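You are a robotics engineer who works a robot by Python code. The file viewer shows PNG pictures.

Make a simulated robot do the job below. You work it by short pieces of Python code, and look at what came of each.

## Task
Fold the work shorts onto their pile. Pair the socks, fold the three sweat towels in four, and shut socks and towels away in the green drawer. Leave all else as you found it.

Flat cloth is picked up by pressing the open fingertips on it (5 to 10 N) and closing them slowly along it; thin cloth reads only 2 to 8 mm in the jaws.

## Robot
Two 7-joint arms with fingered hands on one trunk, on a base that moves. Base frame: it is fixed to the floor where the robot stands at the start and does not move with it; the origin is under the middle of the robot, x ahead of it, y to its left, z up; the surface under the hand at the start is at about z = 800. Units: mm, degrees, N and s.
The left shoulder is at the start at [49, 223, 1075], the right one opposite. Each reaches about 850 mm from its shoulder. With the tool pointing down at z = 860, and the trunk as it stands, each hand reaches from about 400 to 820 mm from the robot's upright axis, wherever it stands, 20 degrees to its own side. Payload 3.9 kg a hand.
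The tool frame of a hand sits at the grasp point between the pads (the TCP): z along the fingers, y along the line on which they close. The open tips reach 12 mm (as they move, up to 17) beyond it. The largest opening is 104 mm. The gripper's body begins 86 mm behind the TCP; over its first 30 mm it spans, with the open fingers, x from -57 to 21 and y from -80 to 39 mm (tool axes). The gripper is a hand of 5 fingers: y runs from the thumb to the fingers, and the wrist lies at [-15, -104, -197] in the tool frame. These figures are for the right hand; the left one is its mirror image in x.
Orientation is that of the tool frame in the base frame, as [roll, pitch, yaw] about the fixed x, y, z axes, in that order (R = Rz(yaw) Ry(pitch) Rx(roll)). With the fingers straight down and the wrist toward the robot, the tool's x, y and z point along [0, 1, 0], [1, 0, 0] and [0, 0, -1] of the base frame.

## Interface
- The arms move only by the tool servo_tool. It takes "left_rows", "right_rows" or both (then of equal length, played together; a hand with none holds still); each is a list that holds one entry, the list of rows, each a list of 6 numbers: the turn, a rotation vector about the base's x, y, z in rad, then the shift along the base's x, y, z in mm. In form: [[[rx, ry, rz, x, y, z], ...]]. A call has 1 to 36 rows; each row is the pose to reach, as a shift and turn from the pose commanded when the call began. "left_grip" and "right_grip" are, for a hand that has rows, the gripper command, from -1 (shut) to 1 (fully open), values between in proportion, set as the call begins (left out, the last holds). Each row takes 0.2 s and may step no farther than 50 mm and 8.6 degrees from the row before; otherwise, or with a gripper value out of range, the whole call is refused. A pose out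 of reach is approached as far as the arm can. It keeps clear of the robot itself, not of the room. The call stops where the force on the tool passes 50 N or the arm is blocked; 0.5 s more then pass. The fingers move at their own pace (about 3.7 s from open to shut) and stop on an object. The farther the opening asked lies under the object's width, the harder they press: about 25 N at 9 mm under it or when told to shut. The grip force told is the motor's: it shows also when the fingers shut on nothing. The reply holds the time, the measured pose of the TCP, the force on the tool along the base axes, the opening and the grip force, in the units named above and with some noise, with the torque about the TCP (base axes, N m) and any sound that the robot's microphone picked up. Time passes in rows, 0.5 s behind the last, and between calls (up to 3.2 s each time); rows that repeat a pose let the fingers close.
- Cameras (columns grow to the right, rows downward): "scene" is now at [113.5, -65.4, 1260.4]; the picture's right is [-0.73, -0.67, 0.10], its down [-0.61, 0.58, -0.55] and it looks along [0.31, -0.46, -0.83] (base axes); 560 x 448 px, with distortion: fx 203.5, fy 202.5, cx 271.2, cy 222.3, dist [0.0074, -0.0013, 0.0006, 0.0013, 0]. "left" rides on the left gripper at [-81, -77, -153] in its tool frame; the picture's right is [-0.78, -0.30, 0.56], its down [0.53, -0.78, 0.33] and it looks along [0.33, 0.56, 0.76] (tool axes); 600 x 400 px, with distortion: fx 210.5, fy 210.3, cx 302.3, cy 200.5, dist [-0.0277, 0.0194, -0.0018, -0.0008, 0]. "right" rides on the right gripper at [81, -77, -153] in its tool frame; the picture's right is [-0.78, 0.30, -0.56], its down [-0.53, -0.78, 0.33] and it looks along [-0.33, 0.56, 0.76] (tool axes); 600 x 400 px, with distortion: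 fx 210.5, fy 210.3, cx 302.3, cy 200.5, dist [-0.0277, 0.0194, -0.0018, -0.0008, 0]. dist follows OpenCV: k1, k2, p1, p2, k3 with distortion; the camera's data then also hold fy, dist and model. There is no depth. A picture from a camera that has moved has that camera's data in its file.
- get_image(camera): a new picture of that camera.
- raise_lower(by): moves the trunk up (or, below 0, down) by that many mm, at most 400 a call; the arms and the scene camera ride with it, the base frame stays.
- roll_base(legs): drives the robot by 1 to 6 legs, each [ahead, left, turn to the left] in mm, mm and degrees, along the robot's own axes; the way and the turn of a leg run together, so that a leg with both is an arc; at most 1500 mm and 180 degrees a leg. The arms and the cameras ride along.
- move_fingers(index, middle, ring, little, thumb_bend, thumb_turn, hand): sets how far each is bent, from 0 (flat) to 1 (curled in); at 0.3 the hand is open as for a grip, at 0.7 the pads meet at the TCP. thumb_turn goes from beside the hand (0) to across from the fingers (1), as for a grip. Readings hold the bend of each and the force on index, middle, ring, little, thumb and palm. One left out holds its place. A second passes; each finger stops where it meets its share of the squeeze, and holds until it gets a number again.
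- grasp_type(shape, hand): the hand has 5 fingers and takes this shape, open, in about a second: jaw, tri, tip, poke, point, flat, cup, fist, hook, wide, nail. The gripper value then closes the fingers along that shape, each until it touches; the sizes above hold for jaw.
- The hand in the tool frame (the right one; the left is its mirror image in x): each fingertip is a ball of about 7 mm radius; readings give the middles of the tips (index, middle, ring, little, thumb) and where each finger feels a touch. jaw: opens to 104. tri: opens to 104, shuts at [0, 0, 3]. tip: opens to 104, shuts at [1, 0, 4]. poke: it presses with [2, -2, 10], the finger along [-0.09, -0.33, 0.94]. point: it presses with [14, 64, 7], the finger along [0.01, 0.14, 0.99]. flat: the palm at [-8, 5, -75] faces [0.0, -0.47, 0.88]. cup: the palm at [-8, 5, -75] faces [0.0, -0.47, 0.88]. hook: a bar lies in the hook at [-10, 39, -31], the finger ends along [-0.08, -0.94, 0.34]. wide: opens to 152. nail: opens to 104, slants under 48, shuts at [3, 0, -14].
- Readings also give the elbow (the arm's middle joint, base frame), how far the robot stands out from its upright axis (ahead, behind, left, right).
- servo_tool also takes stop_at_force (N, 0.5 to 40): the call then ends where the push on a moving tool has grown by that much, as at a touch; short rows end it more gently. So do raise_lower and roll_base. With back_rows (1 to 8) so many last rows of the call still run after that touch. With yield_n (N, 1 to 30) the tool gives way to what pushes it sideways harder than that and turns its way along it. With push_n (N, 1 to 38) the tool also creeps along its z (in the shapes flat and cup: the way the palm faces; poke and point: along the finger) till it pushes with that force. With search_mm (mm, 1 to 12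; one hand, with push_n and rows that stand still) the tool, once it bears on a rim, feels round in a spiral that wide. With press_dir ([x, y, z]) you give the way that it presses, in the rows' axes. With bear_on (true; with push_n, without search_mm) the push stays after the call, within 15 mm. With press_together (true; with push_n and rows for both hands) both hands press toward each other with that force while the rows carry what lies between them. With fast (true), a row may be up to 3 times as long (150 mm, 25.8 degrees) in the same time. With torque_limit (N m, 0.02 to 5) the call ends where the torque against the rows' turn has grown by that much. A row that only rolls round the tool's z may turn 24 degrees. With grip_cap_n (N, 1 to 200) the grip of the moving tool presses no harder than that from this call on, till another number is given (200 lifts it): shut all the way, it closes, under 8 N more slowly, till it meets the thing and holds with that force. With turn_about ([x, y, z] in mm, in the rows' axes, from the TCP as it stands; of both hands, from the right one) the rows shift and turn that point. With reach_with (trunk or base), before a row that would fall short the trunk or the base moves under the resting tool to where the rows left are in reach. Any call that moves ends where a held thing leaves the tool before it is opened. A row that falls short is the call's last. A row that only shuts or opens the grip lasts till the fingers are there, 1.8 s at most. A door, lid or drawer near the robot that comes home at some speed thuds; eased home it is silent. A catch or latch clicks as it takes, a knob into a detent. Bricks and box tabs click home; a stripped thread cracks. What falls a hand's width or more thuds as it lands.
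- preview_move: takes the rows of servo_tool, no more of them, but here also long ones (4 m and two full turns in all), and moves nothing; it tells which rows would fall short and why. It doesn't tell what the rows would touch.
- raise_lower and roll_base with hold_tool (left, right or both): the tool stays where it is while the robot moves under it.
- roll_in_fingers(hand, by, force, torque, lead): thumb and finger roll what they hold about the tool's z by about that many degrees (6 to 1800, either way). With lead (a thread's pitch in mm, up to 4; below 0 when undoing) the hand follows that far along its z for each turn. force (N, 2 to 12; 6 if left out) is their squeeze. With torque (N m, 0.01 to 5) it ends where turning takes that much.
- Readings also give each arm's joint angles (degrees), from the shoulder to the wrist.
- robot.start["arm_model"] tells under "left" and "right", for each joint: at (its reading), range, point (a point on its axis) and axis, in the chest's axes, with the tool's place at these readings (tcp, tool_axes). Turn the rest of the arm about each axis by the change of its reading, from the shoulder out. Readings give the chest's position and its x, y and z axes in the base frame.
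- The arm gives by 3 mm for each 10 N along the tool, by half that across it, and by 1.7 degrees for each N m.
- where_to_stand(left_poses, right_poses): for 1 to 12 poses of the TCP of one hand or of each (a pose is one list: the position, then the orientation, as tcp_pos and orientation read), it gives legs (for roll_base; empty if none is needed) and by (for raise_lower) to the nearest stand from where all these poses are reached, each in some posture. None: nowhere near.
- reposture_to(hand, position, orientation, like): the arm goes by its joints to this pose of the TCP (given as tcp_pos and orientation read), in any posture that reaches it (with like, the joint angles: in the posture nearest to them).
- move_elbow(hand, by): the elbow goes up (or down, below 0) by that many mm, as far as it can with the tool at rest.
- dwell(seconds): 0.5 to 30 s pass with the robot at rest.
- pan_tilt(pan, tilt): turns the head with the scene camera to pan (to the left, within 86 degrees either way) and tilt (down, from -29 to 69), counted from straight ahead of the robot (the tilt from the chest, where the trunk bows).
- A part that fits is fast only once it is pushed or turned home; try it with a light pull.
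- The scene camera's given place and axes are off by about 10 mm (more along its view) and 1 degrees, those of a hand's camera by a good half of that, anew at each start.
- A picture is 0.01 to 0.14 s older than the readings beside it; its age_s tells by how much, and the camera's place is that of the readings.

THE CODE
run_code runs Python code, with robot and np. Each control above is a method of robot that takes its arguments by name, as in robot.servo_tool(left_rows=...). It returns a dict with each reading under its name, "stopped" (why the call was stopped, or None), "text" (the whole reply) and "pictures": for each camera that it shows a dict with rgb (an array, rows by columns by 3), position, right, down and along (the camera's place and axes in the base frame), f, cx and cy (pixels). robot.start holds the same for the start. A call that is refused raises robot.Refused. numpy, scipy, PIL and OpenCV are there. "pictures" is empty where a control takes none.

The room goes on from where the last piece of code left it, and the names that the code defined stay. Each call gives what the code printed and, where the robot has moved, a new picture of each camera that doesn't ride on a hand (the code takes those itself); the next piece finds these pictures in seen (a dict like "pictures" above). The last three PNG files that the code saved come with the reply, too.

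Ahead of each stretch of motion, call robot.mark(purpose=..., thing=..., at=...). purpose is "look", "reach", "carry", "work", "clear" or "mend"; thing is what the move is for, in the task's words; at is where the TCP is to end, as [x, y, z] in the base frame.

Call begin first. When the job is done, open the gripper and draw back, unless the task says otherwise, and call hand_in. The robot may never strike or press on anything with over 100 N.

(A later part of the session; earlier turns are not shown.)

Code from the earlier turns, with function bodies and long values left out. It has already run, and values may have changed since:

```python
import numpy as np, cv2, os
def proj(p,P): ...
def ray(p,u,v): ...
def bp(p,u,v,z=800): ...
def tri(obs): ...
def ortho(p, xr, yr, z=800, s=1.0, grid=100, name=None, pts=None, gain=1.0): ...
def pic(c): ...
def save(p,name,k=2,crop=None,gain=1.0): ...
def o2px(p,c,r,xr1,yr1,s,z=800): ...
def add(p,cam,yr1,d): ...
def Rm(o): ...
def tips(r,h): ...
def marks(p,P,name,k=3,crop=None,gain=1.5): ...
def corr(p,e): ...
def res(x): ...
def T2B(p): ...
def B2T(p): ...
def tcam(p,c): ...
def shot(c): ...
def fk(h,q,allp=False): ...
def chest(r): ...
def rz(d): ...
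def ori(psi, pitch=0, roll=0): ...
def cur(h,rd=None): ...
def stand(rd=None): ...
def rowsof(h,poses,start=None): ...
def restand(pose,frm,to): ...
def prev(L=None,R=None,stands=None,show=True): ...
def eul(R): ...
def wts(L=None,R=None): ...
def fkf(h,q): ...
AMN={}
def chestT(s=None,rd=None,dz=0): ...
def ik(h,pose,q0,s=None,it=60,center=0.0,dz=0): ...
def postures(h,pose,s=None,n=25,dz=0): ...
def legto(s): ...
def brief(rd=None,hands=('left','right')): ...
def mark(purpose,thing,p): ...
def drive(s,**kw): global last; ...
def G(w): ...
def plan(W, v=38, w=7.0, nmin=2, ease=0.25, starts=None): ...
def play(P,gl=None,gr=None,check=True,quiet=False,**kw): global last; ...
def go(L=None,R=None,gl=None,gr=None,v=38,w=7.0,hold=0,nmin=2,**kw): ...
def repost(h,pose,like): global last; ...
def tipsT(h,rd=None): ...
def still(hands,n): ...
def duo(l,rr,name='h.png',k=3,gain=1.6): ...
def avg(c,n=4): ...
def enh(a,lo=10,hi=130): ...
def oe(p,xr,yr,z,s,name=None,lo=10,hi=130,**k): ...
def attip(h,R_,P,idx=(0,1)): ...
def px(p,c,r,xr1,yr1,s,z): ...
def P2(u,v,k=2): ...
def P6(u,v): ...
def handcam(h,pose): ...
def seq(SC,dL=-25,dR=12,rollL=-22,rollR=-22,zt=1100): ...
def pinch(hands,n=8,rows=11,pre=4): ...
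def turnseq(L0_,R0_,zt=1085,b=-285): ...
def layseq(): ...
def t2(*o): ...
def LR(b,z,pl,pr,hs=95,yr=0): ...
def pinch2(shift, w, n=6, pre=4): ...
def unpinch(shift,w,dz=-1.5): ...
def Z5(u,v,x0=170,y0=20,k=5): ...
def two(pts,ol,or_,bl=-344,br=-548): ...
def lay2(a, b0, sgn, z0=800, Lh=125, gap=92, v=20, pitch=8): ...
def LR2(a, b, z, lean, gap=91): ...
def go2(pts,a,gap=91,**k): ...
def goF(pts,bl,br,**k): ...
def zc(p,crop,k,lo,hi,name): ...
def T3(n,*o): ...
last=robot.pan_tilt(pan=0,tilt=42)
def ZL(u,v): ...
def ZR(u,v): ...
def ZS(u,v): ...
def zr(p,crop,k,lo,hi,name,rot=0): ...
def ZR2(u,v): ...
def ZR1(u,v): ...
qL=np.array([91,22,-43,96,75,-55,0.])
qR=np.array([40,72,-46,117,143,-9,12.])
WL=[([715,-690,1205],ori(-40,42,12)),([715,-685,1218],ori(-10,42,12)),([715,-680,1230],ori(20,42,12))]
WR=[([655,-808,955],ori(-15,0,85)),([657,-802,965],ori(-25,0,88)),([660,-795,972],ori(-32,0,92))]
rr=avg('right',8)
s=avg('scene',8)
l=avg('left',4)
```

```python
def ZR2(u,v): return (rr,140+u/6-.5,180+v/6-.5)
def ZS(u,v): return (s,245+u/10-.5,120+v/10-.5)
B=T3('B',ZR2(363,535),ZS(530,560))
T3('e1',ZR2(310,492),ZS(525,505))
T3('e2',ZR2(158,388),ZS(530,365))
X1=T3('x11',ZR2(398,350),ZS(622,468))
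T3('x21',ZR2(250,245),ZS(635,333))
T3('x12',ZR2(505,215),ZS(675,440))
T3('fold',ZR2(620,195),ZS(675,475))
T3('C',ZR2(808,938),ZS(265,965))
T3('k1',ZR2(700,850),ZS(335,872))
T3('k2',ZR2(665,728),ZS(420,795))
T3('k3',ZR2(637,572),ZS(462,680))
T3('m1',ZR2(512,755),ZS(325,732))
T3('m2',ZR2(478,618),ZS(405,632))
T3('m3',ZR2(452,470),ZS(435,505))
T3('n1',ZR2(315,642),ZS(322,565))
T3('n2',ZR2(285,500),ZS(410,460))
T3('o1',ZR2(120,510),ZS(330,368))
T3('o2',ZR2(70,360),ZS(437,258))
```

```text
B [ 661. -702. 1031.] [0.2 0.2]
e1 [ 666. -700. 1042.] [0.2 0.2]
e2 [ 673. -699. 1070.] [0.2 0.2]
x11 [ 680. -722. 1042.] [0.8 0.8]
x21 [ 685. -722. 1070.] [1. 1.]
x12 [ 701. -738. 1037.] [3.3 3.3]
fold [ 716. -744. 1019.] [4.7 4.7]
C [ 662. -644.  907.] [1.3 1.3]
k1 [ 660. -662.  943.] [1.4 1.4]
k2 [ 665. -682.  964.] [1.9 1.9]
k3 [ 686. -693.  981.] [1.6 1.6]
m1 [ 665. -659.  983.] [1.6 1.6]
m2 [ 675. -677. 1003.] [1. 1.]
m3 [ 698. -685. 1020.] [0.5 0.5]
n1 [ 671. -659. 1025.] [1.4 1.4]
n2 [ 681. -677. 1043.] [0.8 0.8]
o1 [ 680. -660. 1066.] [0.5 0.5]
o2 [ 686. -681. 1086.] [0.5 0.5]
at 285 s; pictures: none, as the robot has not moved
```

```python
qR=np.array(last['right_joint angles'],float);print(qR)
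print(((proj(rr,np.array([[719,-687,967.],[733,-681,968],[782,-660,969]]))-[140,180]+.5)*6).round())
print('B, side')
for psi,rl in((-100,90),(-95,70),(-90,60),(-90,110)):
    print(psi,rl);postures('right',(np.array([684,-721,1048.]),ori(psi,0,rl)),n=12)
print('D, below')
for psi,rl in((-20,125),(-30,120)):
    print(psi,rl);postures('right',(np.array([740,-678,980.]),ori(psi,0,rl)),n=12)
prev(R=[([630,-770,1010],ori(-60,0,85)),([625,-715,1048],ori(-95,0,80)),([684,-721,1048],ori(-95,0,80))])
```

```text
[ 47.4  67.8 -63.5 133.5 146.7  41.3   7.9]
[[712. 503.]
 [703. 473.]
 [688. 391.]]
B, side
-100 90
right [ 38. -17. -43. 106. -85. -99. 131.] margin 6 elbow [ 384. -758.  819.]
right [ 136.  -13. -134.  106.   74. -113. -121.] margin 2 elbow [ 469. -777. 1263.]
right [ 137.  -14. -135.  106. -105.  111.   60.] margin 4 elbow [ 463. -770. 1268.]
right [ 38. -17. -43. 106.  94.  98. -49.] margin 6 elbow [ 380. -755.  818.]
-95 70
right [  44.  -22.  -37.  110.  -75. -108.  108.] margin 1 elbow [ 403. -730.  847.]
right [ 141.   -3. -126.  110. -102.  104.   39.] margin 11 elbow [ 457. -830. 1294.]
right [ 141.   -3. -126.  110.   78. -104. -141.] margin 11 elbow [ 457. -830. 1294.]
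right [ 43. -23. -37. 110. 104. 107. -72.] margin 0 elbow [ 400. -727.  846.]
-90 60
right [  48.  -23.  -33.  112.  -69. -114.   97.] margin 0 elbow [ 420. -727.  864.]
right [ 141.    3. -122.  112. -102.  101.   27.] margin 14 elbow [ 457. -867. 1297.]
right [ 142.    3. -122.  112.   78. -100. -153.] margin 15 elbow [ 455. -865. 1300.]
right [ 48. -23. -33. 112. 111. 113. -83.] margin 0 elbow [ 420. -727.  864.]
-90 110
right [ 33.  -6. -46. 109. -87. -84. 153.] margin 17 elbow [ 362. -818.  790.]
right [ 32.  -7. -45. 109.  92.  82. -27.] margin 16 elbow [ 357. -813.  788.]
D, below
-20 125
right [  20.  -11.   -4.   98.  -78.   23. -169.] margin 3 elbow [ 300. -803.  767.]
right [ 28.  15. -31.  98.  50.  12.  85.] margin 38 elbow [ 338. -940.  784.]
right [  43.   30.  -56.   98.  -92.  -32. -117.] margin 46 elbow [  390. -1014.   845.]
right [  56.   35.  -75.   98.  -83.  -45. -116.] margin 46 elbow [  424. -1037.   895.]
right [ 20.  -5. -10.  98. 111. -18.   6.] margin 18 elbow [ 304. -833.  764.]
-30 120
right [  19.   -1.  -17.  103. -122.    2. -126.] margin 22 elbow [ 297. -851.  761.]
right [ 19.  -1. -18. 103.  28.  -1.  85.] margin 22 elbow [ 299. -856.  761.]
right [  65.   35.  -87.  103.  -65.  -59. -133.] margin 39 elbow [  448. -1039.   928.]
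right [ 28.  16. -35. 103. 100.  19.  28.] margin 39 elbow [ 337. -945.  785.]
right hand would fall short: row 1, 2 (row 1: joint 4 at its end (1 is at the shoulder); short by 25.0 mm and 12.0 degrees; another posture of the arm reaches the last pose; with reach_with the robot looks for a place from which the rows are in reach)
right fingertips at the last pose, as now bent (base frame): [[524.0, -872.0, 1053.0], [521.0, -871.0, 1036.0], [514.0, -870.0, 1021.0], [500.0, -867.0, 1009.0], [538.0, -815.0, 1047.0]]
at 285 s; pictures: scene
```

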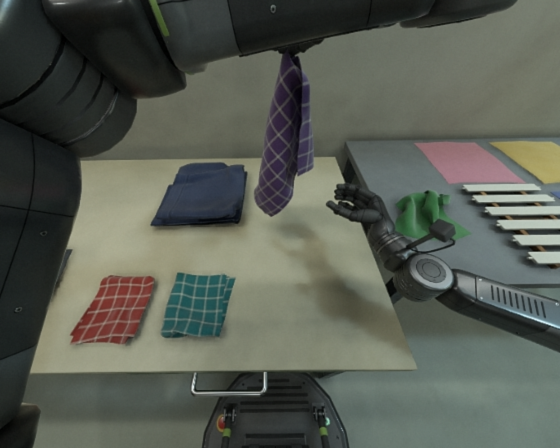

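```python
Rl=cur('left')[1]
prev(L=[([715,-680,1310],Rl)])
for P,R_ in (([715,-735,1015],ori(-25,0,118)),([738,-678,1060],ori(-25,0,118))):
    q,e,m,el=ik('right',(np.array(P,float),R_),qR,center=0.0);print(q.round(),e,m,el.round(),(np.array(P)+R_@[-15,-104,-197]).round())
prev(R=[([715,-735,1015],ori(-25,0,118)),([738,-678,1060],ori(-25,0,118))])
r0=rr;s0=s
for z in (960,965,970,975,980):print(z,bp(rr,140+725/6-.5,180+478/6-.5,z).round(),bp(rr,140+675/6-.5,180+400/6-.5,z).round())
```

```text
every row is in reach
left fingertips at the last pose, as now bent (base frame): [[574.0, -813.0, 1309.0], [567.0, -796.0, 1309.0], [558.0, -783.0, 1313.0], [547.0, -772.0, 1326.0], [566.0, -810.0, 1307.0]]
[ 41.  43. -52. 114. 114.  32.  39.] 0.05727730831322987 30.040471128475843 [  362. -1078.   877.] [ 550. -842.  909.]
[ 51.  34. -56. 111. 130.  35.  22.] 0.15275810417542365 32.621886598201016 [  415. -1034.   883.] [ 573. -785.  954.]
every row is in reach
right fingertips at the last pose, as now bent (base frame): [[612.0, -828.0, 1067.0], [617.0, -822.0, 1052.0], [620.0, -819.0, 1036.0], [619.0, -823.0, 1017.0], [566.0, -792.0, 1061.0]]
960 [ 741. -675.  960.] [ 818. -625.  960.]
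965 [ 728. -687.  965.] [ 800. -640.  965.]
970 [ 715. -698.  970.] [ 783. -654.  970.]
975 [ 702. -710.  975.] [ 766. -669.  975.]
980 [ 689. -722.  980.] [ 749. -683.  980.]
at 285 s; pictures: scene
```

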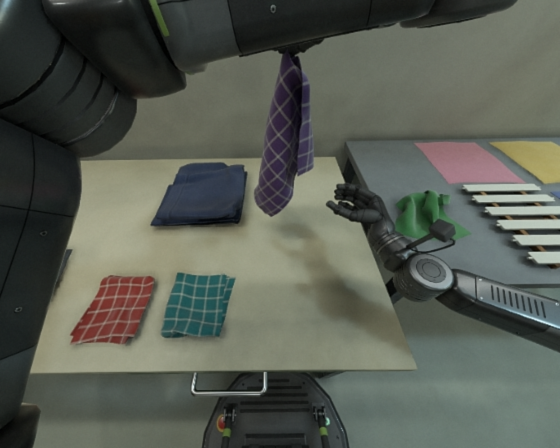

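```python
mark('reach','purple sweat towel (second corner)',[712,-748,1012])
go(L=[([715,-680,1270],Rl),([715,-680,1310],Rl)],R=[([685,-775,988],ori(-29,0,105)),([712,-748,1012],ori(-25,0,118))],gr=G(34),v=16,w=5,hold=2)
print({k:B2T(np.array(v)).round() for k,v in last.items() if 'elbow' in k})
rr=avg('right',3);s=avg('scene',3)
save(rr,'r.png',2,gain=1.8);zc(s,(235,50,345,220),6,10,130,'s.png')
```

```text
t 286.5 stopped None stand [ 165.8 -642.     0.2] chestz 1081.8 {}
  left [ 715.9 -681.3 1309.9] z [ 0.54  0.42 -0.73] psi 20 F [ 1.9  0.8 -0.4] gap 0.0 grip 11.7 ff [0.0, 0.0, 0.0, 0.0, 0.1, 0.0] q [142, -10, -89, 60, 49, -108, 69]
  right [ 713.1 -747.5 1011.6] z [0.37 0.8  0.47] psi -25 F [-0.3 -0.7  0.2] gap 33.1 grip 0.1 ff [0.0, 0.0, 0.1, 0.1, 0.0, 0.0] q [41, 45, -52, 115, 113, 32, 41]
  extra {'left_mean force': [2.33, 0.32, -0.21], 'right_mean force': [-0.53, -0.49, 0.32], "left joints allow a turn about the tool's z of": [110.0, -10.0], "right joints allow a turn about the tool's z of": [180.0, -290.0]}
{'left_elbow': array([ 442., -498., 1299.]), 'right_elbow': array([  355., -1087.,   882.])}
at 287 s; pictures: scene, r.png, s.png
```

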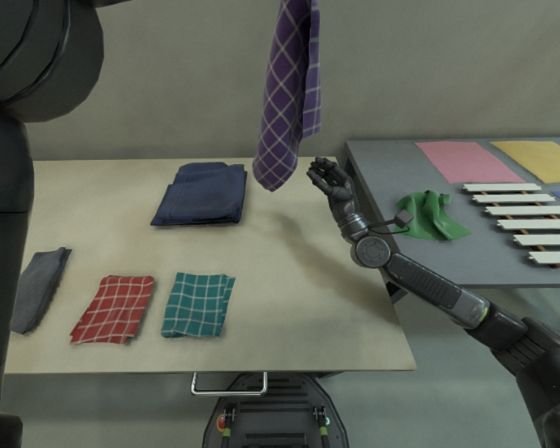

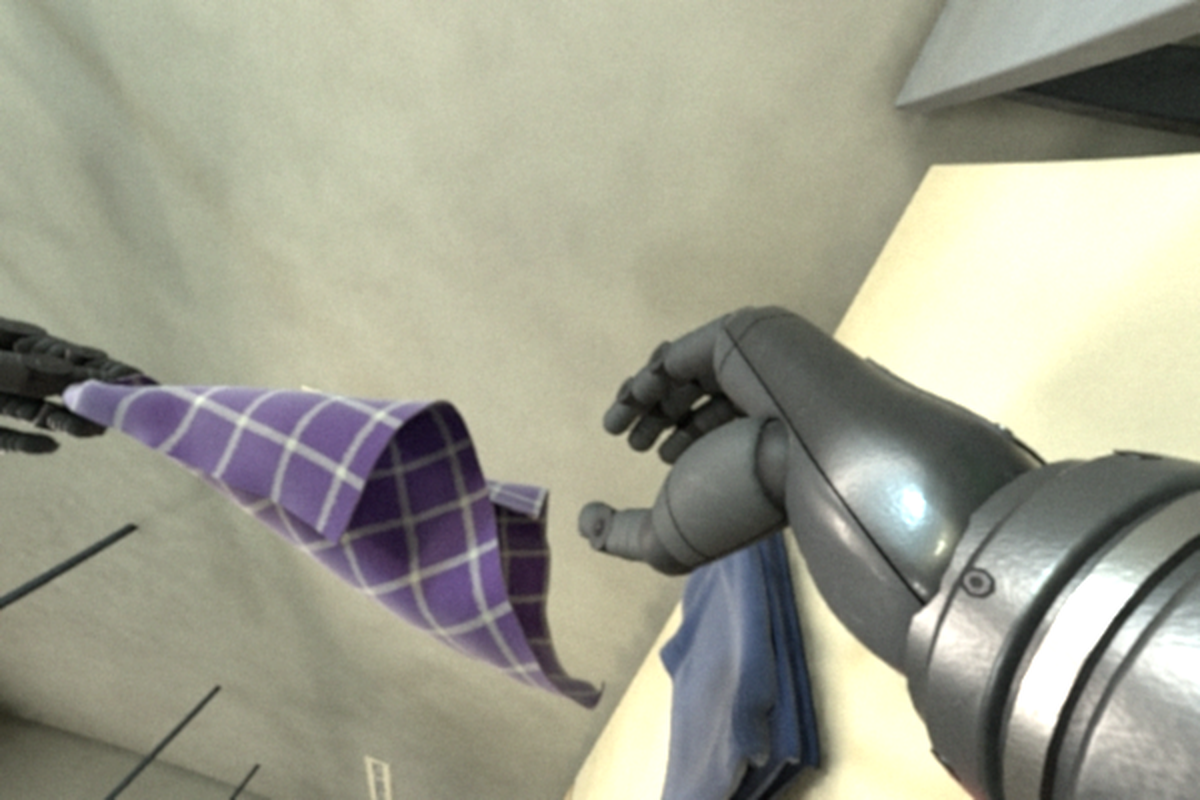

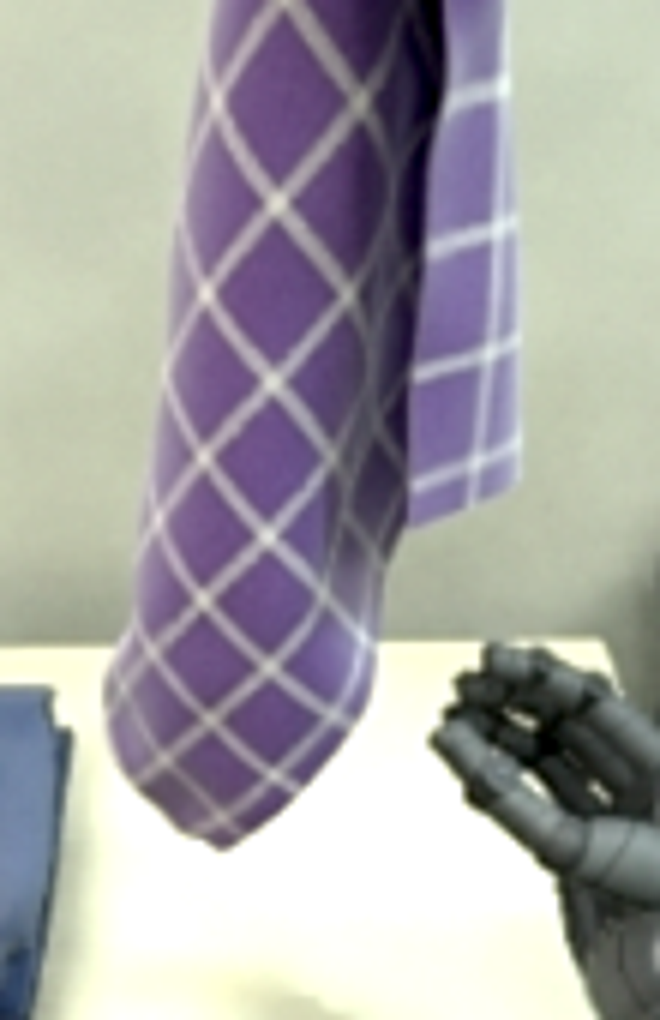

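```python
rr=avg('right',8);s=avg('scene',8)
zr(rr,(200,190,320,360),6,5,130,'r2.png')
zr(rr,(235,230,295,280),14,5,130,'r1.png')
zr(s,(245,100,325,200),10,5,110,'s.png')
```

```text
at 288 s; pictures: r2.png, r1.png, s.png
```

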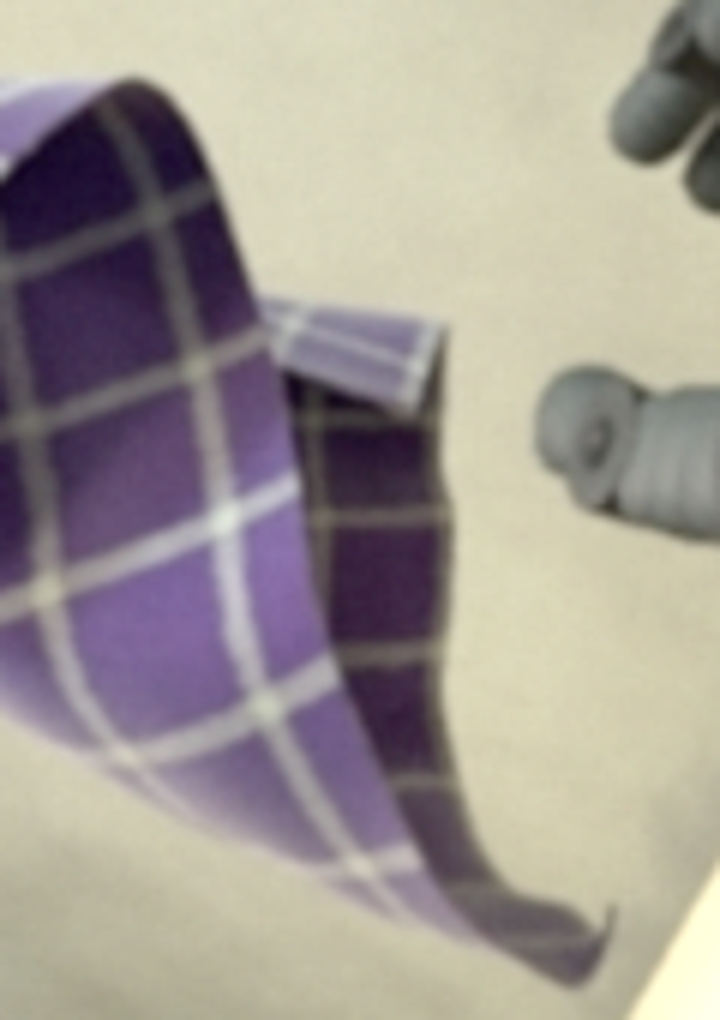

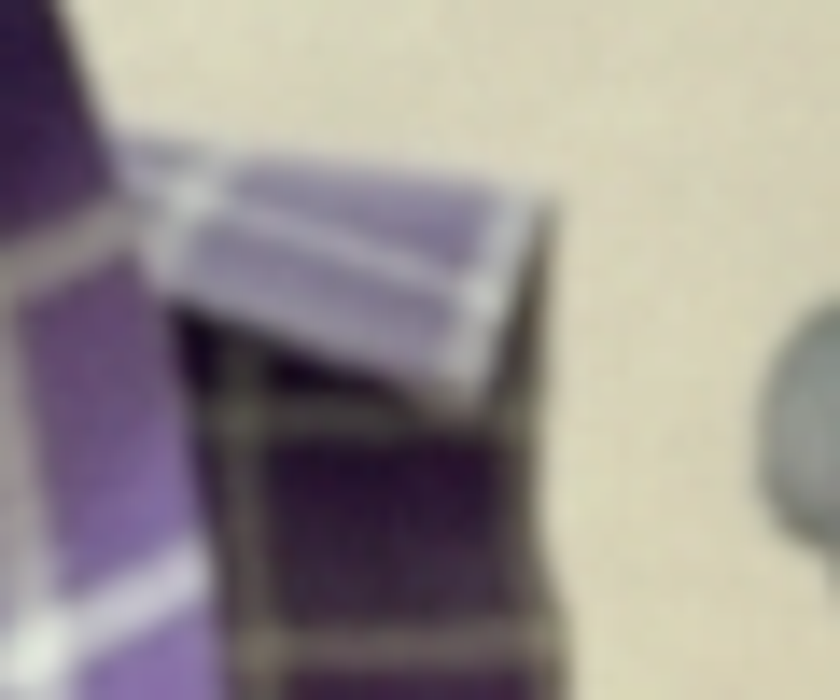

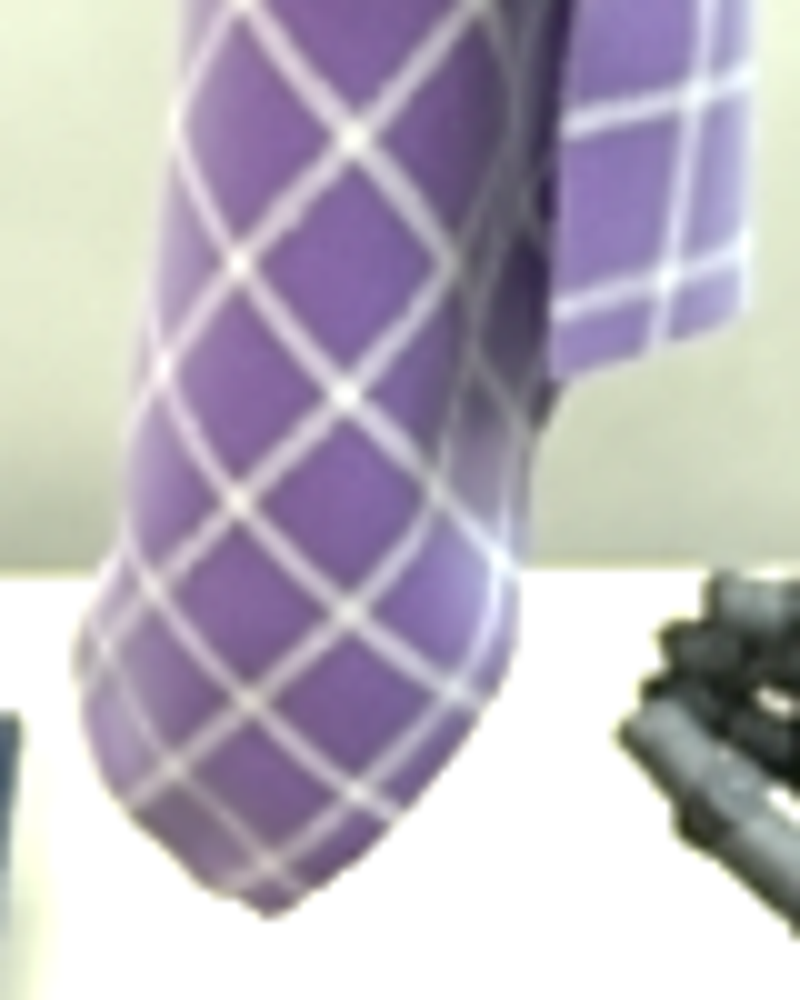

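```python
r0s=dict(r0);r0s['position']=r0['position']+np.array([1.3,-2.1,79.6])
def Z0(u,v): return (r0s,140+u/6-.5,180+v/6-.5)
def Z1(u,v): return (rr,235+u/14-.5,230+v/14-.5)
def Z2(u,v): return (rr,200+u/6-.5,190+v/6-.5)
def ZS(u,v): return (s,245+u/10-.5,100+v/10-.5)
D=T3('D',Z0(727,479),Z1(470,415))
T3('farfold',Z0(680,400),Z1(550,190))
T3('k2',Z2(268,708),ZS(457,692));T3('k2',Z2(268,708),Z0(665,728))
T3('k3',Z2(226,522),ZS(503,562));T3('k3',Z2(226,522),Z0(637,572))
T3('k4',Z2(200,365),Z0(598,440))
T3('E2',Z2(335,668),Z0(732,703))
T3('E3',Z2(298,487),Z0(698,555))
T3('E4',Z2(265,335),Z0(665,423))
T3('E5',Z2(215,193),Z0(628,290))
T3('C',Z2(580,988),ZS(272,918))
print(rr['position'].round(),tipsT('right').round())
for nm,(u,v) in dict(D=(470,415),s2=(485,300),fold=(550,190),e1=(160,290)).items():
    d=ray(rr,235+u/14-.5,230+v/14-.5);print(nm,[(rr['position']+d*(a-rr['position'][0])/d[0]).round().tolist() for a in (710,720,730,750,770,790)])
```

```text
D [ 727. -690. 1044.] [1.3 1.3]
farfold [ 778. -663. 1051.] [0.3 0.3]
k2 [ 668. -686. 1044.] [1.2 1.2]
k2 [ 669. -685. 1045.] [0.8 0.8]
k3 [ 688. -696. 1061.] [0.8 0.8]
k3 [ 688. -696. 1062.] [0.2 0.2]
k4 [ 711. -700. 1078.] [0.5 0.5]
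E2 [ 671. -695. 1037.] [1.1 1.1]
E3 [ 692. -703. 1053.] [0.7 0.7]
E4 [ 713. -710. 1069.] [0.4 0.4]
E5 [ 732. -720. 1088.] [0.2 0.2]
C [ 665. -647.  986.] [1.1 1.1]
[ 568. -869. 1016.] [[ 735. -757. 1018.]
 [ 738. -750. 1004.]
 [ 741. -746.  987.]
 [ 741. -750.  967.]
 [ 692. -735. 1012.]]
D [[710.0, -707.0, 1041.0], [720.0, -695.0, 1043.0], [730.0, -684.0, 1045.0], [750.0, -661.0, 1048.0], [770.0, -638.0, 1052.0], [790.0, -616.0, 1055.0]]
s2 [[710.0, -718.0, 1042.0], [720.0, -707.0, 1044.0], [730.0, -697.0, 1046.0], [750.0, -676.0, 1049.0], [770.0, -654.0, 1053.0], [790.0, -633.0, 1057.0]]
fold [[710.0, -730.0, 1039.0], [720.0, -720.0, 1041.0], [730.0, -710.0, 1043.0], [750.0, -691.0, 1046.0], [770.0, -671.0, 1049.0], [790.0, -652.0, 1053.0]]
e1 [[710.0, -708.0, 1065.0], [720.0, -697.0, 1068.0], [730.0, -686.0, 1072.0], [750.0, -663.0, 1079.0], [770.0, -641.0, 1085.0], [790.0, -618.0, 1092.0]]
at 288 s; pictures: none, as the robot has not moved
```

```python
RG=ori(-26,0,127)
mark('reach','purple sweat towel (second corner)',[743,-680,1063])
go(R=[([730,-708,1013],ori(-26,0,123)),([740,-685,1030],RG),([743,-680,1063],RG)],gr=G(30),v=16,w=5)
print({k:B2T(np.array(v)).round() for k,v in last.items() if 'elbow' in k});print(tipsT('right').round())
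rr=avg('right',2);s=avg('scene',2)
save(rr,'r.png',5,crop=(200,130,400,320),gain=2.0);zc(s,(235,50,345,220),6,10,130,'s.png')
```

```text
t 289.3 stopped stopped in row 6 (right hand): the arm was blocked; the commanded pose is now the measured one stand [ 165.7 -642.     0.2] chestz 1081.8 {}
  right [ 735.8 -692.5 1022.4] z [0.36 0.73 0.58] psi -26 F [-0.2 -0.9  0.3] gap 31.7 grip 0.1 ff [0.0, 0.1, 0.0, 0.1, 0.0, 0.1] q [44, 31, -54, 106, 106, 36, 43]
  extra {"right joints allow a turn about the tool's z of": [190.0, -360.0], 'the right forearm leant on something, up to 16 N': '', 'stops so far': 1, 'stopped in row 6 (right hand)': 'the arm was blocked; the commanded pose is now the measured one'}
{'left_elbow': array([ 442., -499., 1299.]), 'right_elbow': array([  392., -1020.,   850.])}
[[ 755. -702. 1029.]
 [ 761. -693. 1016.]
 [ 763. -689. 1001.]
 [ 765. -689.  980.]
 [ 716. -680. 1024.]]
at 289 s; pictures: scene, r.png, s.png
```

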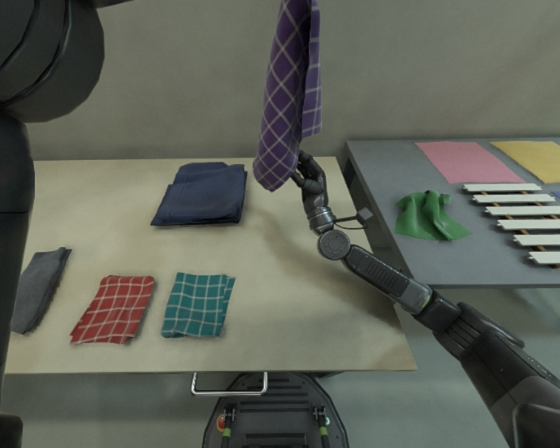

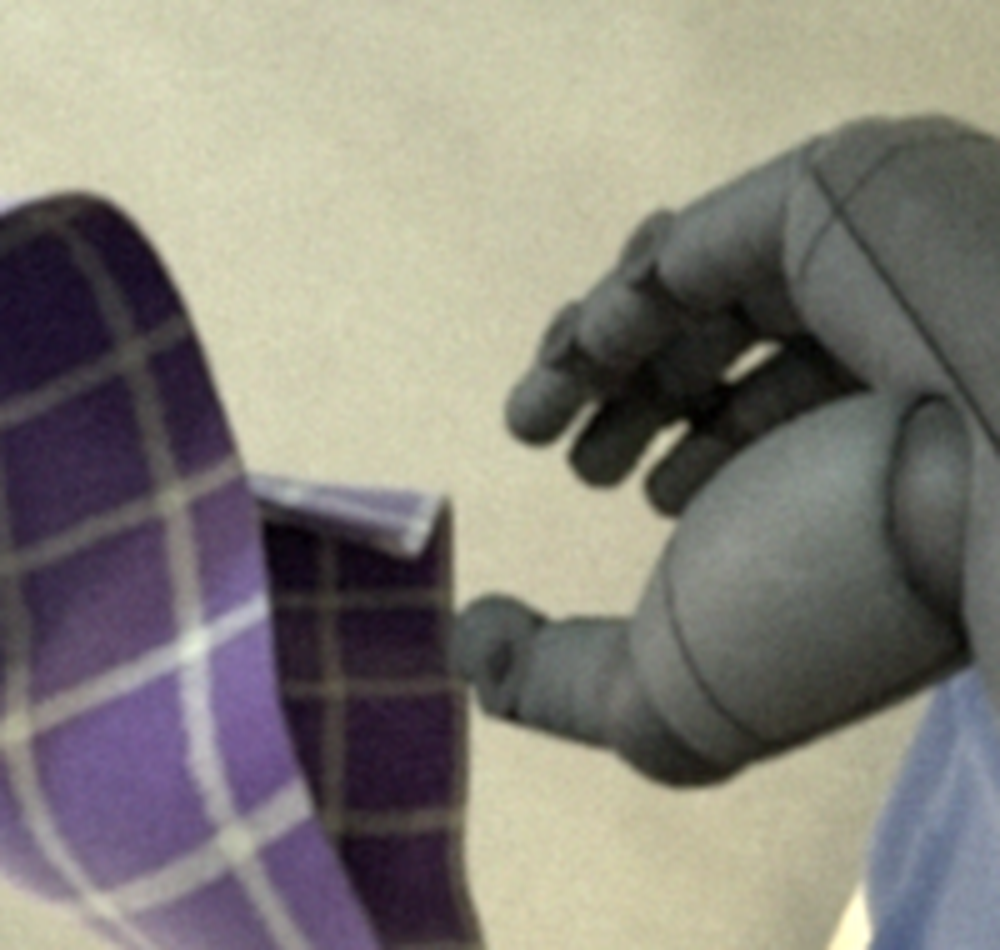

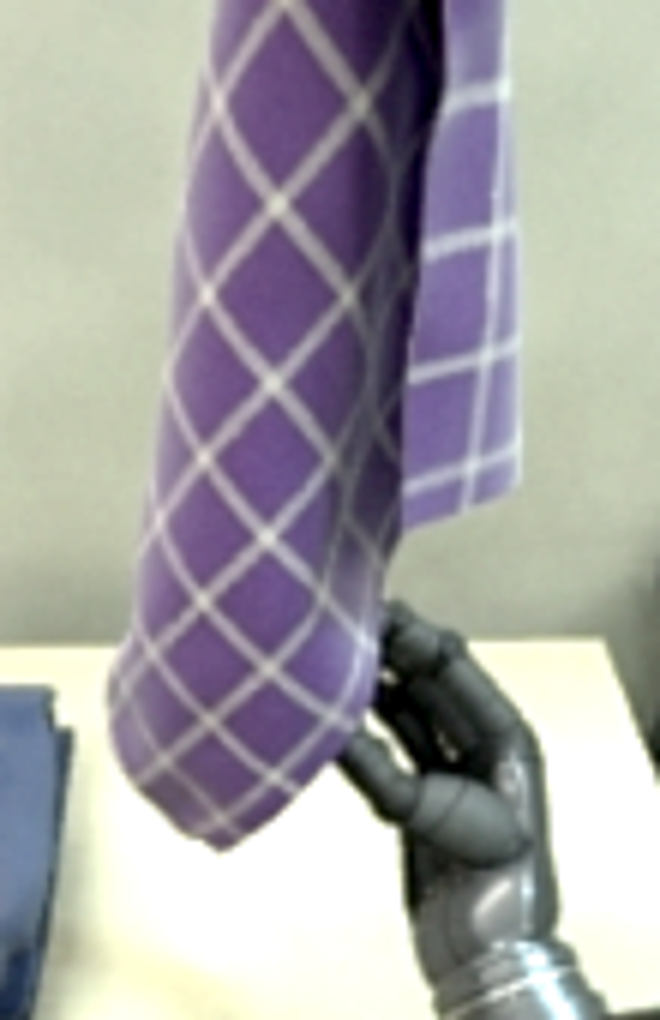

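```python
mark('mend','right elbow clear of the table',cur('right')[0])
last=robot.move_elbow(hand='right',by=70);brief()
print({k:B2T(np.array(v)).round() for k,v in last.items() if 'elbow' in k and not isinstance(v,str)})
mark('reach','purple sweat towel (second corner)',[743,-680,1063])
go(R=[([741,-683,1038],ori(-26,0,126)),([743,-680,1063],ori(-26,0,126))],v=12,w=5)
print({k:B2T(np.array(v)).round() for k,v in last.items() if 'elbow' in k});print(tipsT('right').round())
rr=avg('right',2);s=avg('scene',2)
save(rr,'r.png',5,crop=(200,130,400,320),gain=2.0);zc(s,(235,50,345,220),6,10,130,'s.png')
```

```text
t 290.2 stopped stopped (right hand): the arm was blocked; the commanded pose is now the measured one stand [ 165.7 -642.     0.2] chestz 1082.2 {}
  left [ 714.9 -680.7 1309.9] z [ 0.54  0.42 -0.73] psi 20 F [ 1.7  1.1 -0.2] gap 0.0 grip 10.5 ff [0.0, 0.0, 0.0, 0.0, 0.1, 0.0] q [142, -10, -89, 59, 48, -107, 69]
  right [ 732.8 -688.9 1019.6] z [0.36 0.73 0.58] psi -26 F [-0.4 -0.8  0.6] gap 31.7 grip 0.1 ff [0.1, 0.1, 0.1, 0.0, 0.0, 0.0] q [45, 32, -56, 106, 106, 37, 44]
  extra {'right hand out of reach, approached as far as the arm can': 'row 1', 'the right forearm leant on something, up to 34 N': '', 'stops so far': 2, 'stopped (right hand)': 'the arm was blocked; the commanded pose is now the measured one'}
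{'left_elbow': array([ 442., -499., 1299.]), 'right_elbow': array([  395., -1023.,   855.])}
t 291.2 stopped stopped in row 3 (right hand): the arm was blocked; the commanded pose is now the measured one stand [ 165.7 -642.     0.2] chestz 1082.2 {}
  right [ 734.7 -686.6 1028.4] z [0.36 0.73 0.58] psi -26 F [-0.3 -0.5  0.3] gap 31.7 grip 0.0 ff [0.0, 0.1, 0.0, 0.0, 0.0, 0.1] q [46, 31, -56, 106, 108, 37, 42]
  extra {"right joints allow a turn about the tool's z of": [190.0, -360.0], 'the right forearm leant on something, up to 35 N': '', 'stops so far': 3, 'stopped in row 3 (right hand)': 'the arm was blocked; the commanded pose is now the measured one'}
{'left_elbow': array([ 443., -500., 1299.]), 'right_elbow': array([  399., -1020.,   857.])}
[[ 754. -696. 1035.]
 [ 759. -687. 1022.]
 [ 762. -683. 1007.]
 [ 764. -683.  986.]
 [ 715. -675. 1030.]]
at 291 s; pictures: scene, r.png, s.png
```

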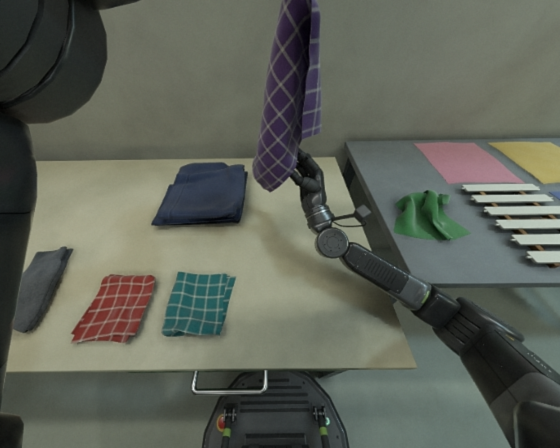

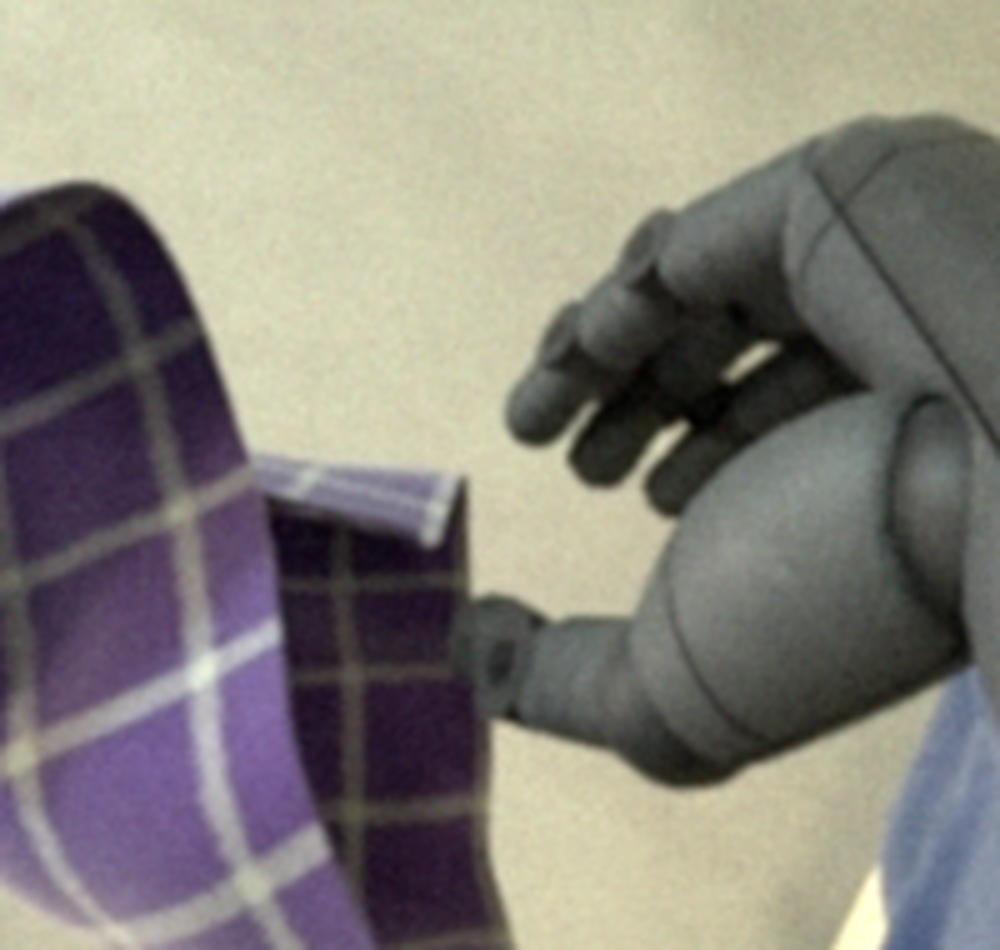

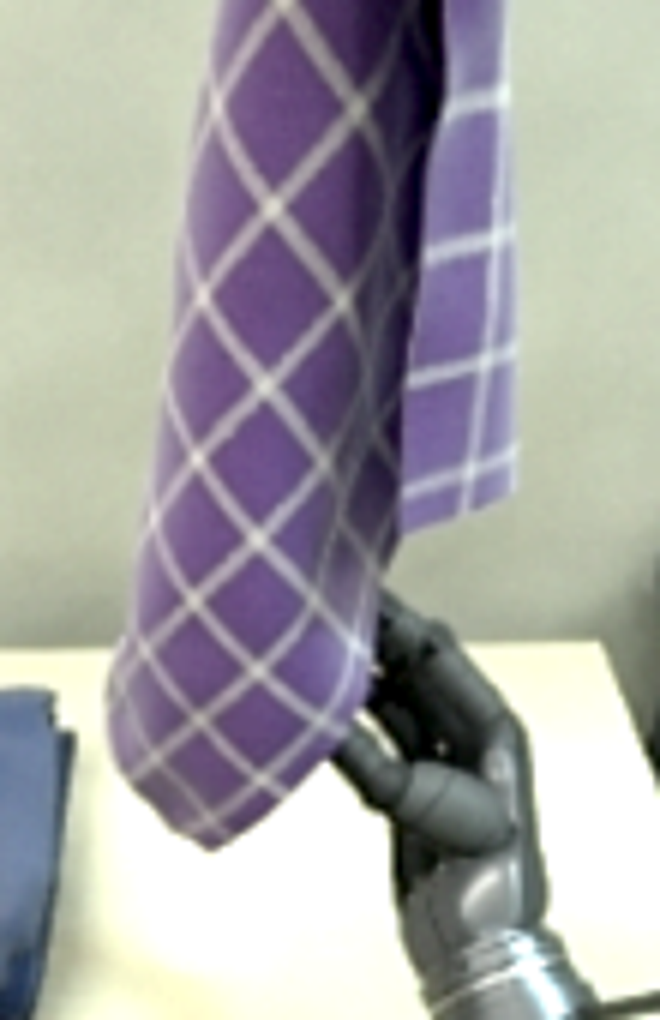

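```python
s=avg('scene',4);l=avg('left',2);rr=avg('right',2)
save(s,'s.png',4,crop=(320,120,560,400),gain=1.6);save(rr,'r.png',2,gain=1.5)
print(last['text'])
print('front edge',bp(s,100,370,800).round(),bp(s0,100,372,800).round())
print('grey far corner',tri([(r0,745/2,222/2),(s0,346,141)]))
```

```text
t: 291.2
left_tcp_pos: [561.4, -809.5, 1311.3]
left_orientation: [137.3, -9.0, 106.5]
left_contact_force: [2.1, 0.5, -0.5]
left_moment: [-0.02, 0.07, 0.01]
left_finger_gap: 0.0
left_grasp_force: 11.5
left_shape: jaw
left_bend: [0.68, 0.71, 0.72, 0.72, 0.7, 1.0]
left_finger forces: [0.0, 0.1, 0.0, 0.1, 0.0, 0.0]
left_fingertips: [[-6.5, 5.0, 5.4], [12.4, 1.2, 4.9], [28.3, 0.0, 1.4], [43.2, 1.1, -12.2], [-0.8, -2.2, 1.9]]
left_joint angles: [141.7, -10.6, -89.3, 59.3, 48.6, -107.5, 68.9]
left_elbow: [334.0, -578.0, 1299.0]
right_tcp_pos: [583.1, -819.3, 1028.4]
right_orientation: [-0.7, -54.8, -126.6]
right_contact_force: [-0.4, -0.4, 0.3]
right_moment: [-0.01, 0.07, 0.02]
right_finger_gap: 31.7
right_grasp_force: 0.0
right_shape: jaw
right_bend: [0.59, 0.59, 0.59, 0.58, 0.57, 1.0]
right_finger forces: [0.0, 0.1, 0.0, 0.0, 0.0, 0.1]
right_fingertips: [[6.0, 22.0, 3.8], [-11.0, 22.5, 4.7], [-26.6, 23.0, 0.1], [-43.5, 25.0, -11.1], [-0.2, -22.9, 2.7]]
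right_joint angles: [45.9, 31.1, -56.0, 105.9, 108.4, 37.0, 41.8]
right_elbow: [188.0, -1079.0, 857.0]
right joints allow a turn about the tool's z of: [190.0, -360.0]
the right forearm leant on something, up to 35 N
trunk travel left (down, up): [-199.0, 193.0]
robot x, y, heading: [34.4, -662.2, -11.3]
stands out: [620.0, 420.0, 290.0, 450.0]
chest position: [39.9, -663.8, 1082.2]
chest axes: [[0.971, -0.2004, -0.1305], [0.2022, 0.9793, 0.0007], [0.1277, -0.0271, 0.9914]]
head pan, tilt: [-0.1, 41.9]
stops so far: 3
stopped in row 3 (right hand): the arm was blocked; the commanded pose is now the measured one
front edge [ 350. -302.  800.] [ 350. -305.  800.]
grey far corner (array([1159.66840154, -973.98593473,  840.00172284]), [np.float64(2.695748995529745), np.float64(2.695748995529748)])
at 294 s; pictures: s.png, r.png
```

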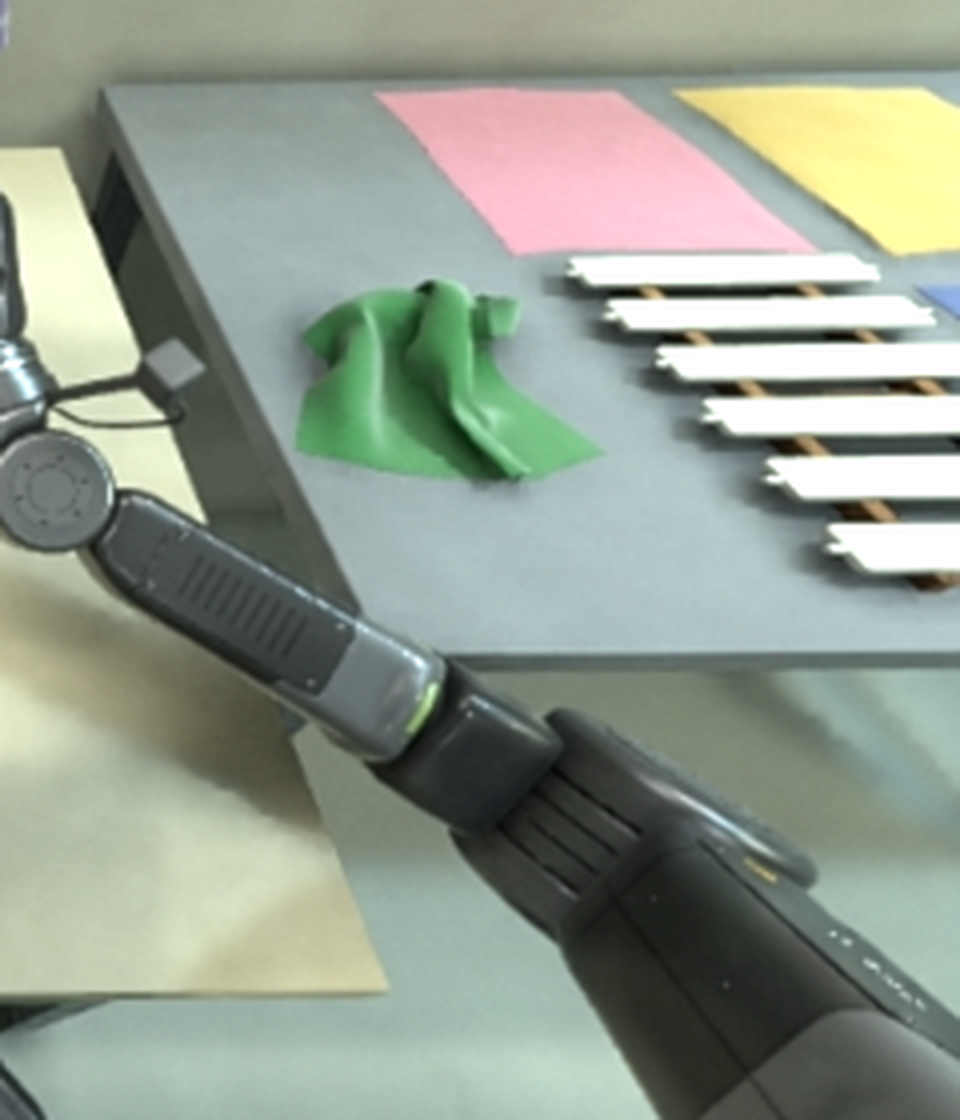

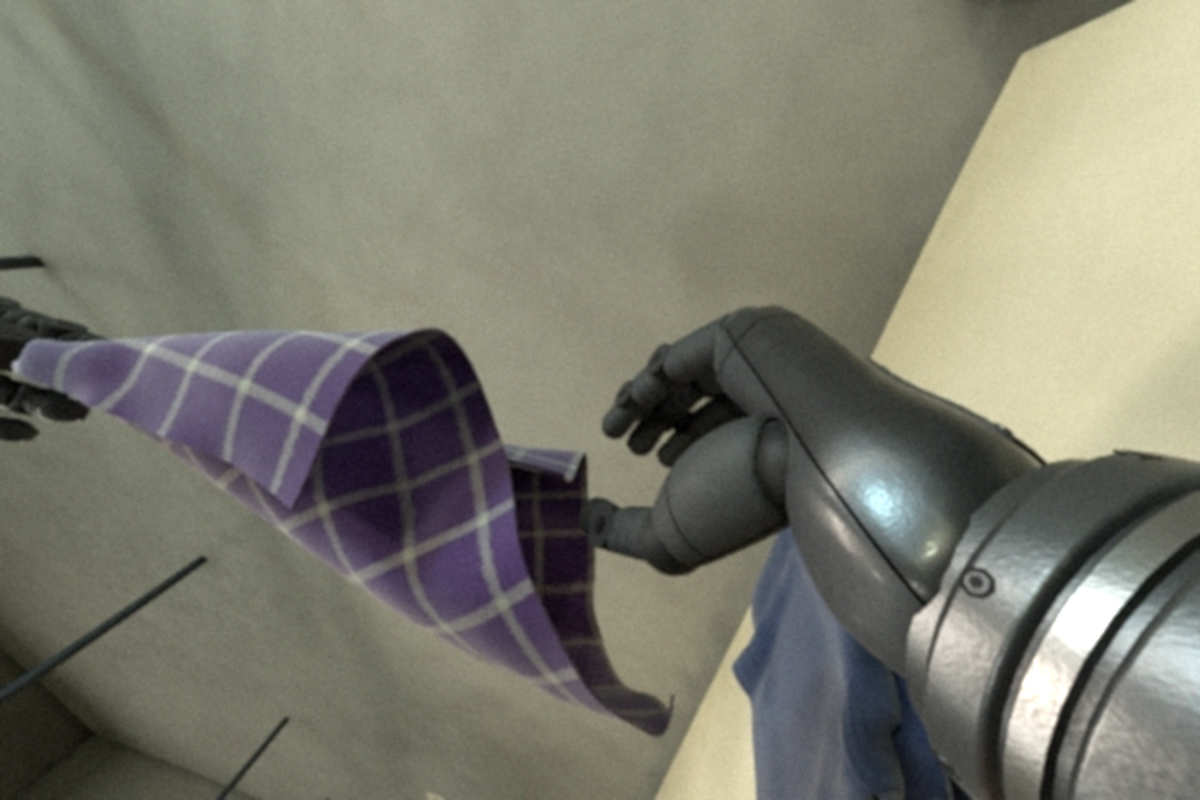

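```python
p,R_=cur('right')
mark('mend','right forearm clear of the grey table',p+[-10,0,110])
go(R=[(p+[-10,1,0],R_)],v=6)
if last['stopped'] is None:
    last=robot.raise_lower(by=110);brief()
print({k:B2T(np.array(v)).round() for k,v in last.items() if k.endswith('_elbow')});print(tipsT('right').round())
rr=avg('right',2);s=avg('scene',2)
save(rr,'r.png',5,crop=(200,130,400,320),gain=2.0)
```

```text
t 295.5 stopped None stand [ 165.7 -642.     0.2] chestz 1082.0 {}
  right [ 727.8 -686.3 1026.3] z [0.36 0.74 0.57] psi -26 F [-0.3 -0.7  0.4] gap 31.7 grip 0.1 ff [0.0, 0.1, 0.0, 0.0, 0.0, 0.1] q [45, 32, -56, 108, 109, 38, 40]
  extra {"right joints allow a turn about the tool's z of": [190.0, -360.0], 'the right forearm leant on something, up to 19 N': '', 'stops so far': 3}
t 297.5 stopped None stand [ 165.8 -642.     0.2] chestz 1194.0 {}
  left [ 716.5 -682.1 1419.1] z [ 0.54  0.42 -0.73] psi 20 F [ 2.3  1.  -0.3] gap 0.0 grip 10.9 ff [0.0, 0.1, 0.1, 0.0, 0.0, 0.0] q [116, -17, -58, 53, 5, -111, 50]
  right [ 728.1 -685.7 1134.7] z [0.36 0.73 0.58] psi -26 F [-0.6 -0.7  0.6] gap 31.7 grip 0.0 ff [0.0, 0.0, 0.0, 0.0, 0.1, 0.1] q [28, 17, -35, 101, 98, 17, 39]
  extra {'stops so far': 3}
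{'left_elbow': array([ 459., -531., 1332.]), 'right_elbow': array([ 336., -950.,  917.])}
[[ 748. -696. 1142.]
 [ 753. -686. 1128.]
 [ 755. -682. 1113.]
 [ 757. -682. 1093.]
 [ 708. -674. 1136.]]
at 298 s; pictures: scene, r.png
```

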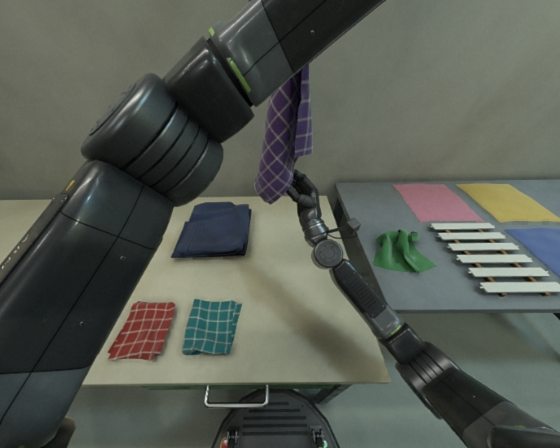

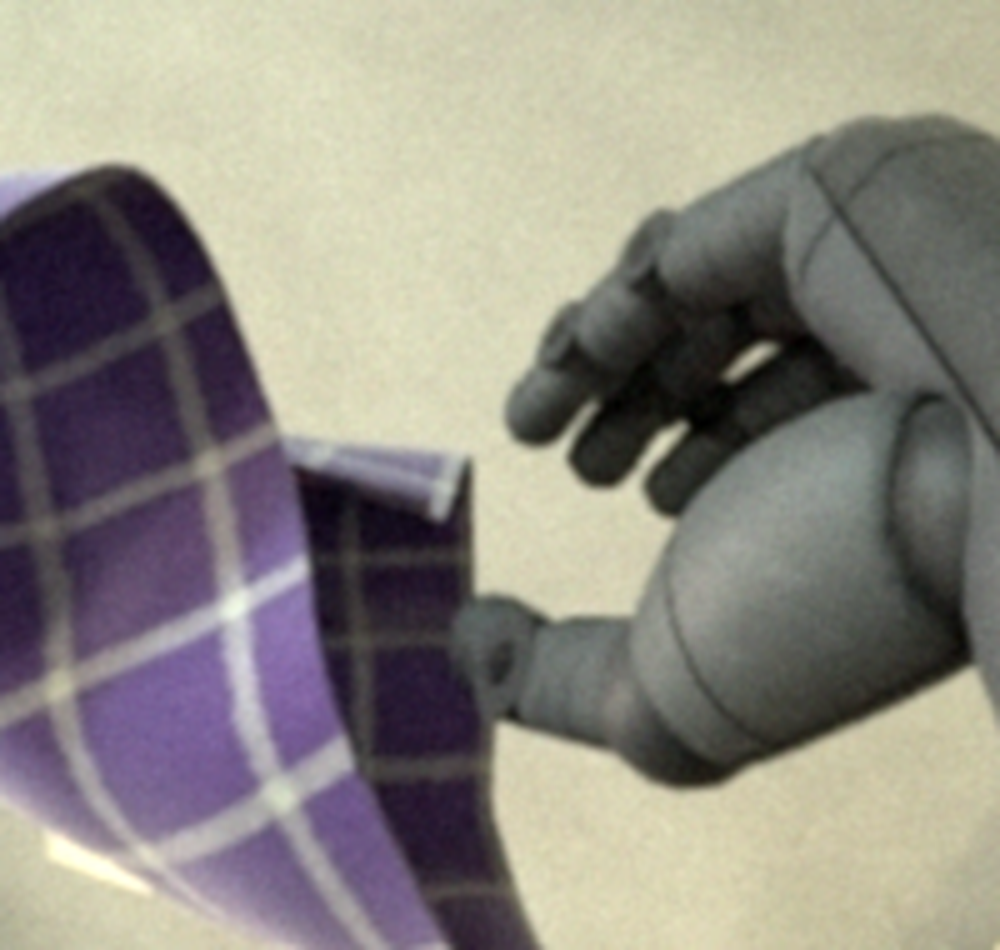

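```python
print(proj(rr,np.array([[726,-691,1153.]])),'seen 287.6 233.5')
mark('reach','purple sweat towel (second corner)',[744,-681,1172])
go(R=[([740,-683,1148],ori(-26,0,126)),([744,-681,1172],ori(-26,0,126))],v=12,w=5)
print({k:B2T(np.array(v)).round() for k,v in last.items() if k.endswith('_elbow')});print(tipsT('right').round())
rr=avg('right',2);s=avg('scene',2)
save(rr,'r.png',5,crop=(200,130,400,320),gain=2.0)
```

```text
[[288.30747182 228.1132892 ]] seen 287.6 233.5
t 299.0 stopped None stand [ 165.8 -642.     0.2] chestz 1194.1 {}
  right [ 743.3 -681.7 1172.6] z [0.35 0.73 0.59] psi -26 F [-0.2 -0.6  0.2] gap 31.7 grip 0.0 ff [0.0, 0.0, 0.0, 0.1, 0.0, 0.0] q [34, 17, -36, 100, 109, 19, 29]
  extra {"right joints allow a turn about the tool's z of": [190.0, 0.0], 'stops so far': 3}
{'left_elbow': array([ 459., -531., 1332.]), 'right_elbow': array([ 364., -947.,  933.])}
[[ 763. -692. 1180.]
 [ 768. -682. 1167.]
 [ 771. -678. 1151.]
 [ 773. -678. 1131.]
 [ 724. -670. 1174.]]
at 299 s; pictures: scene, r.png
```

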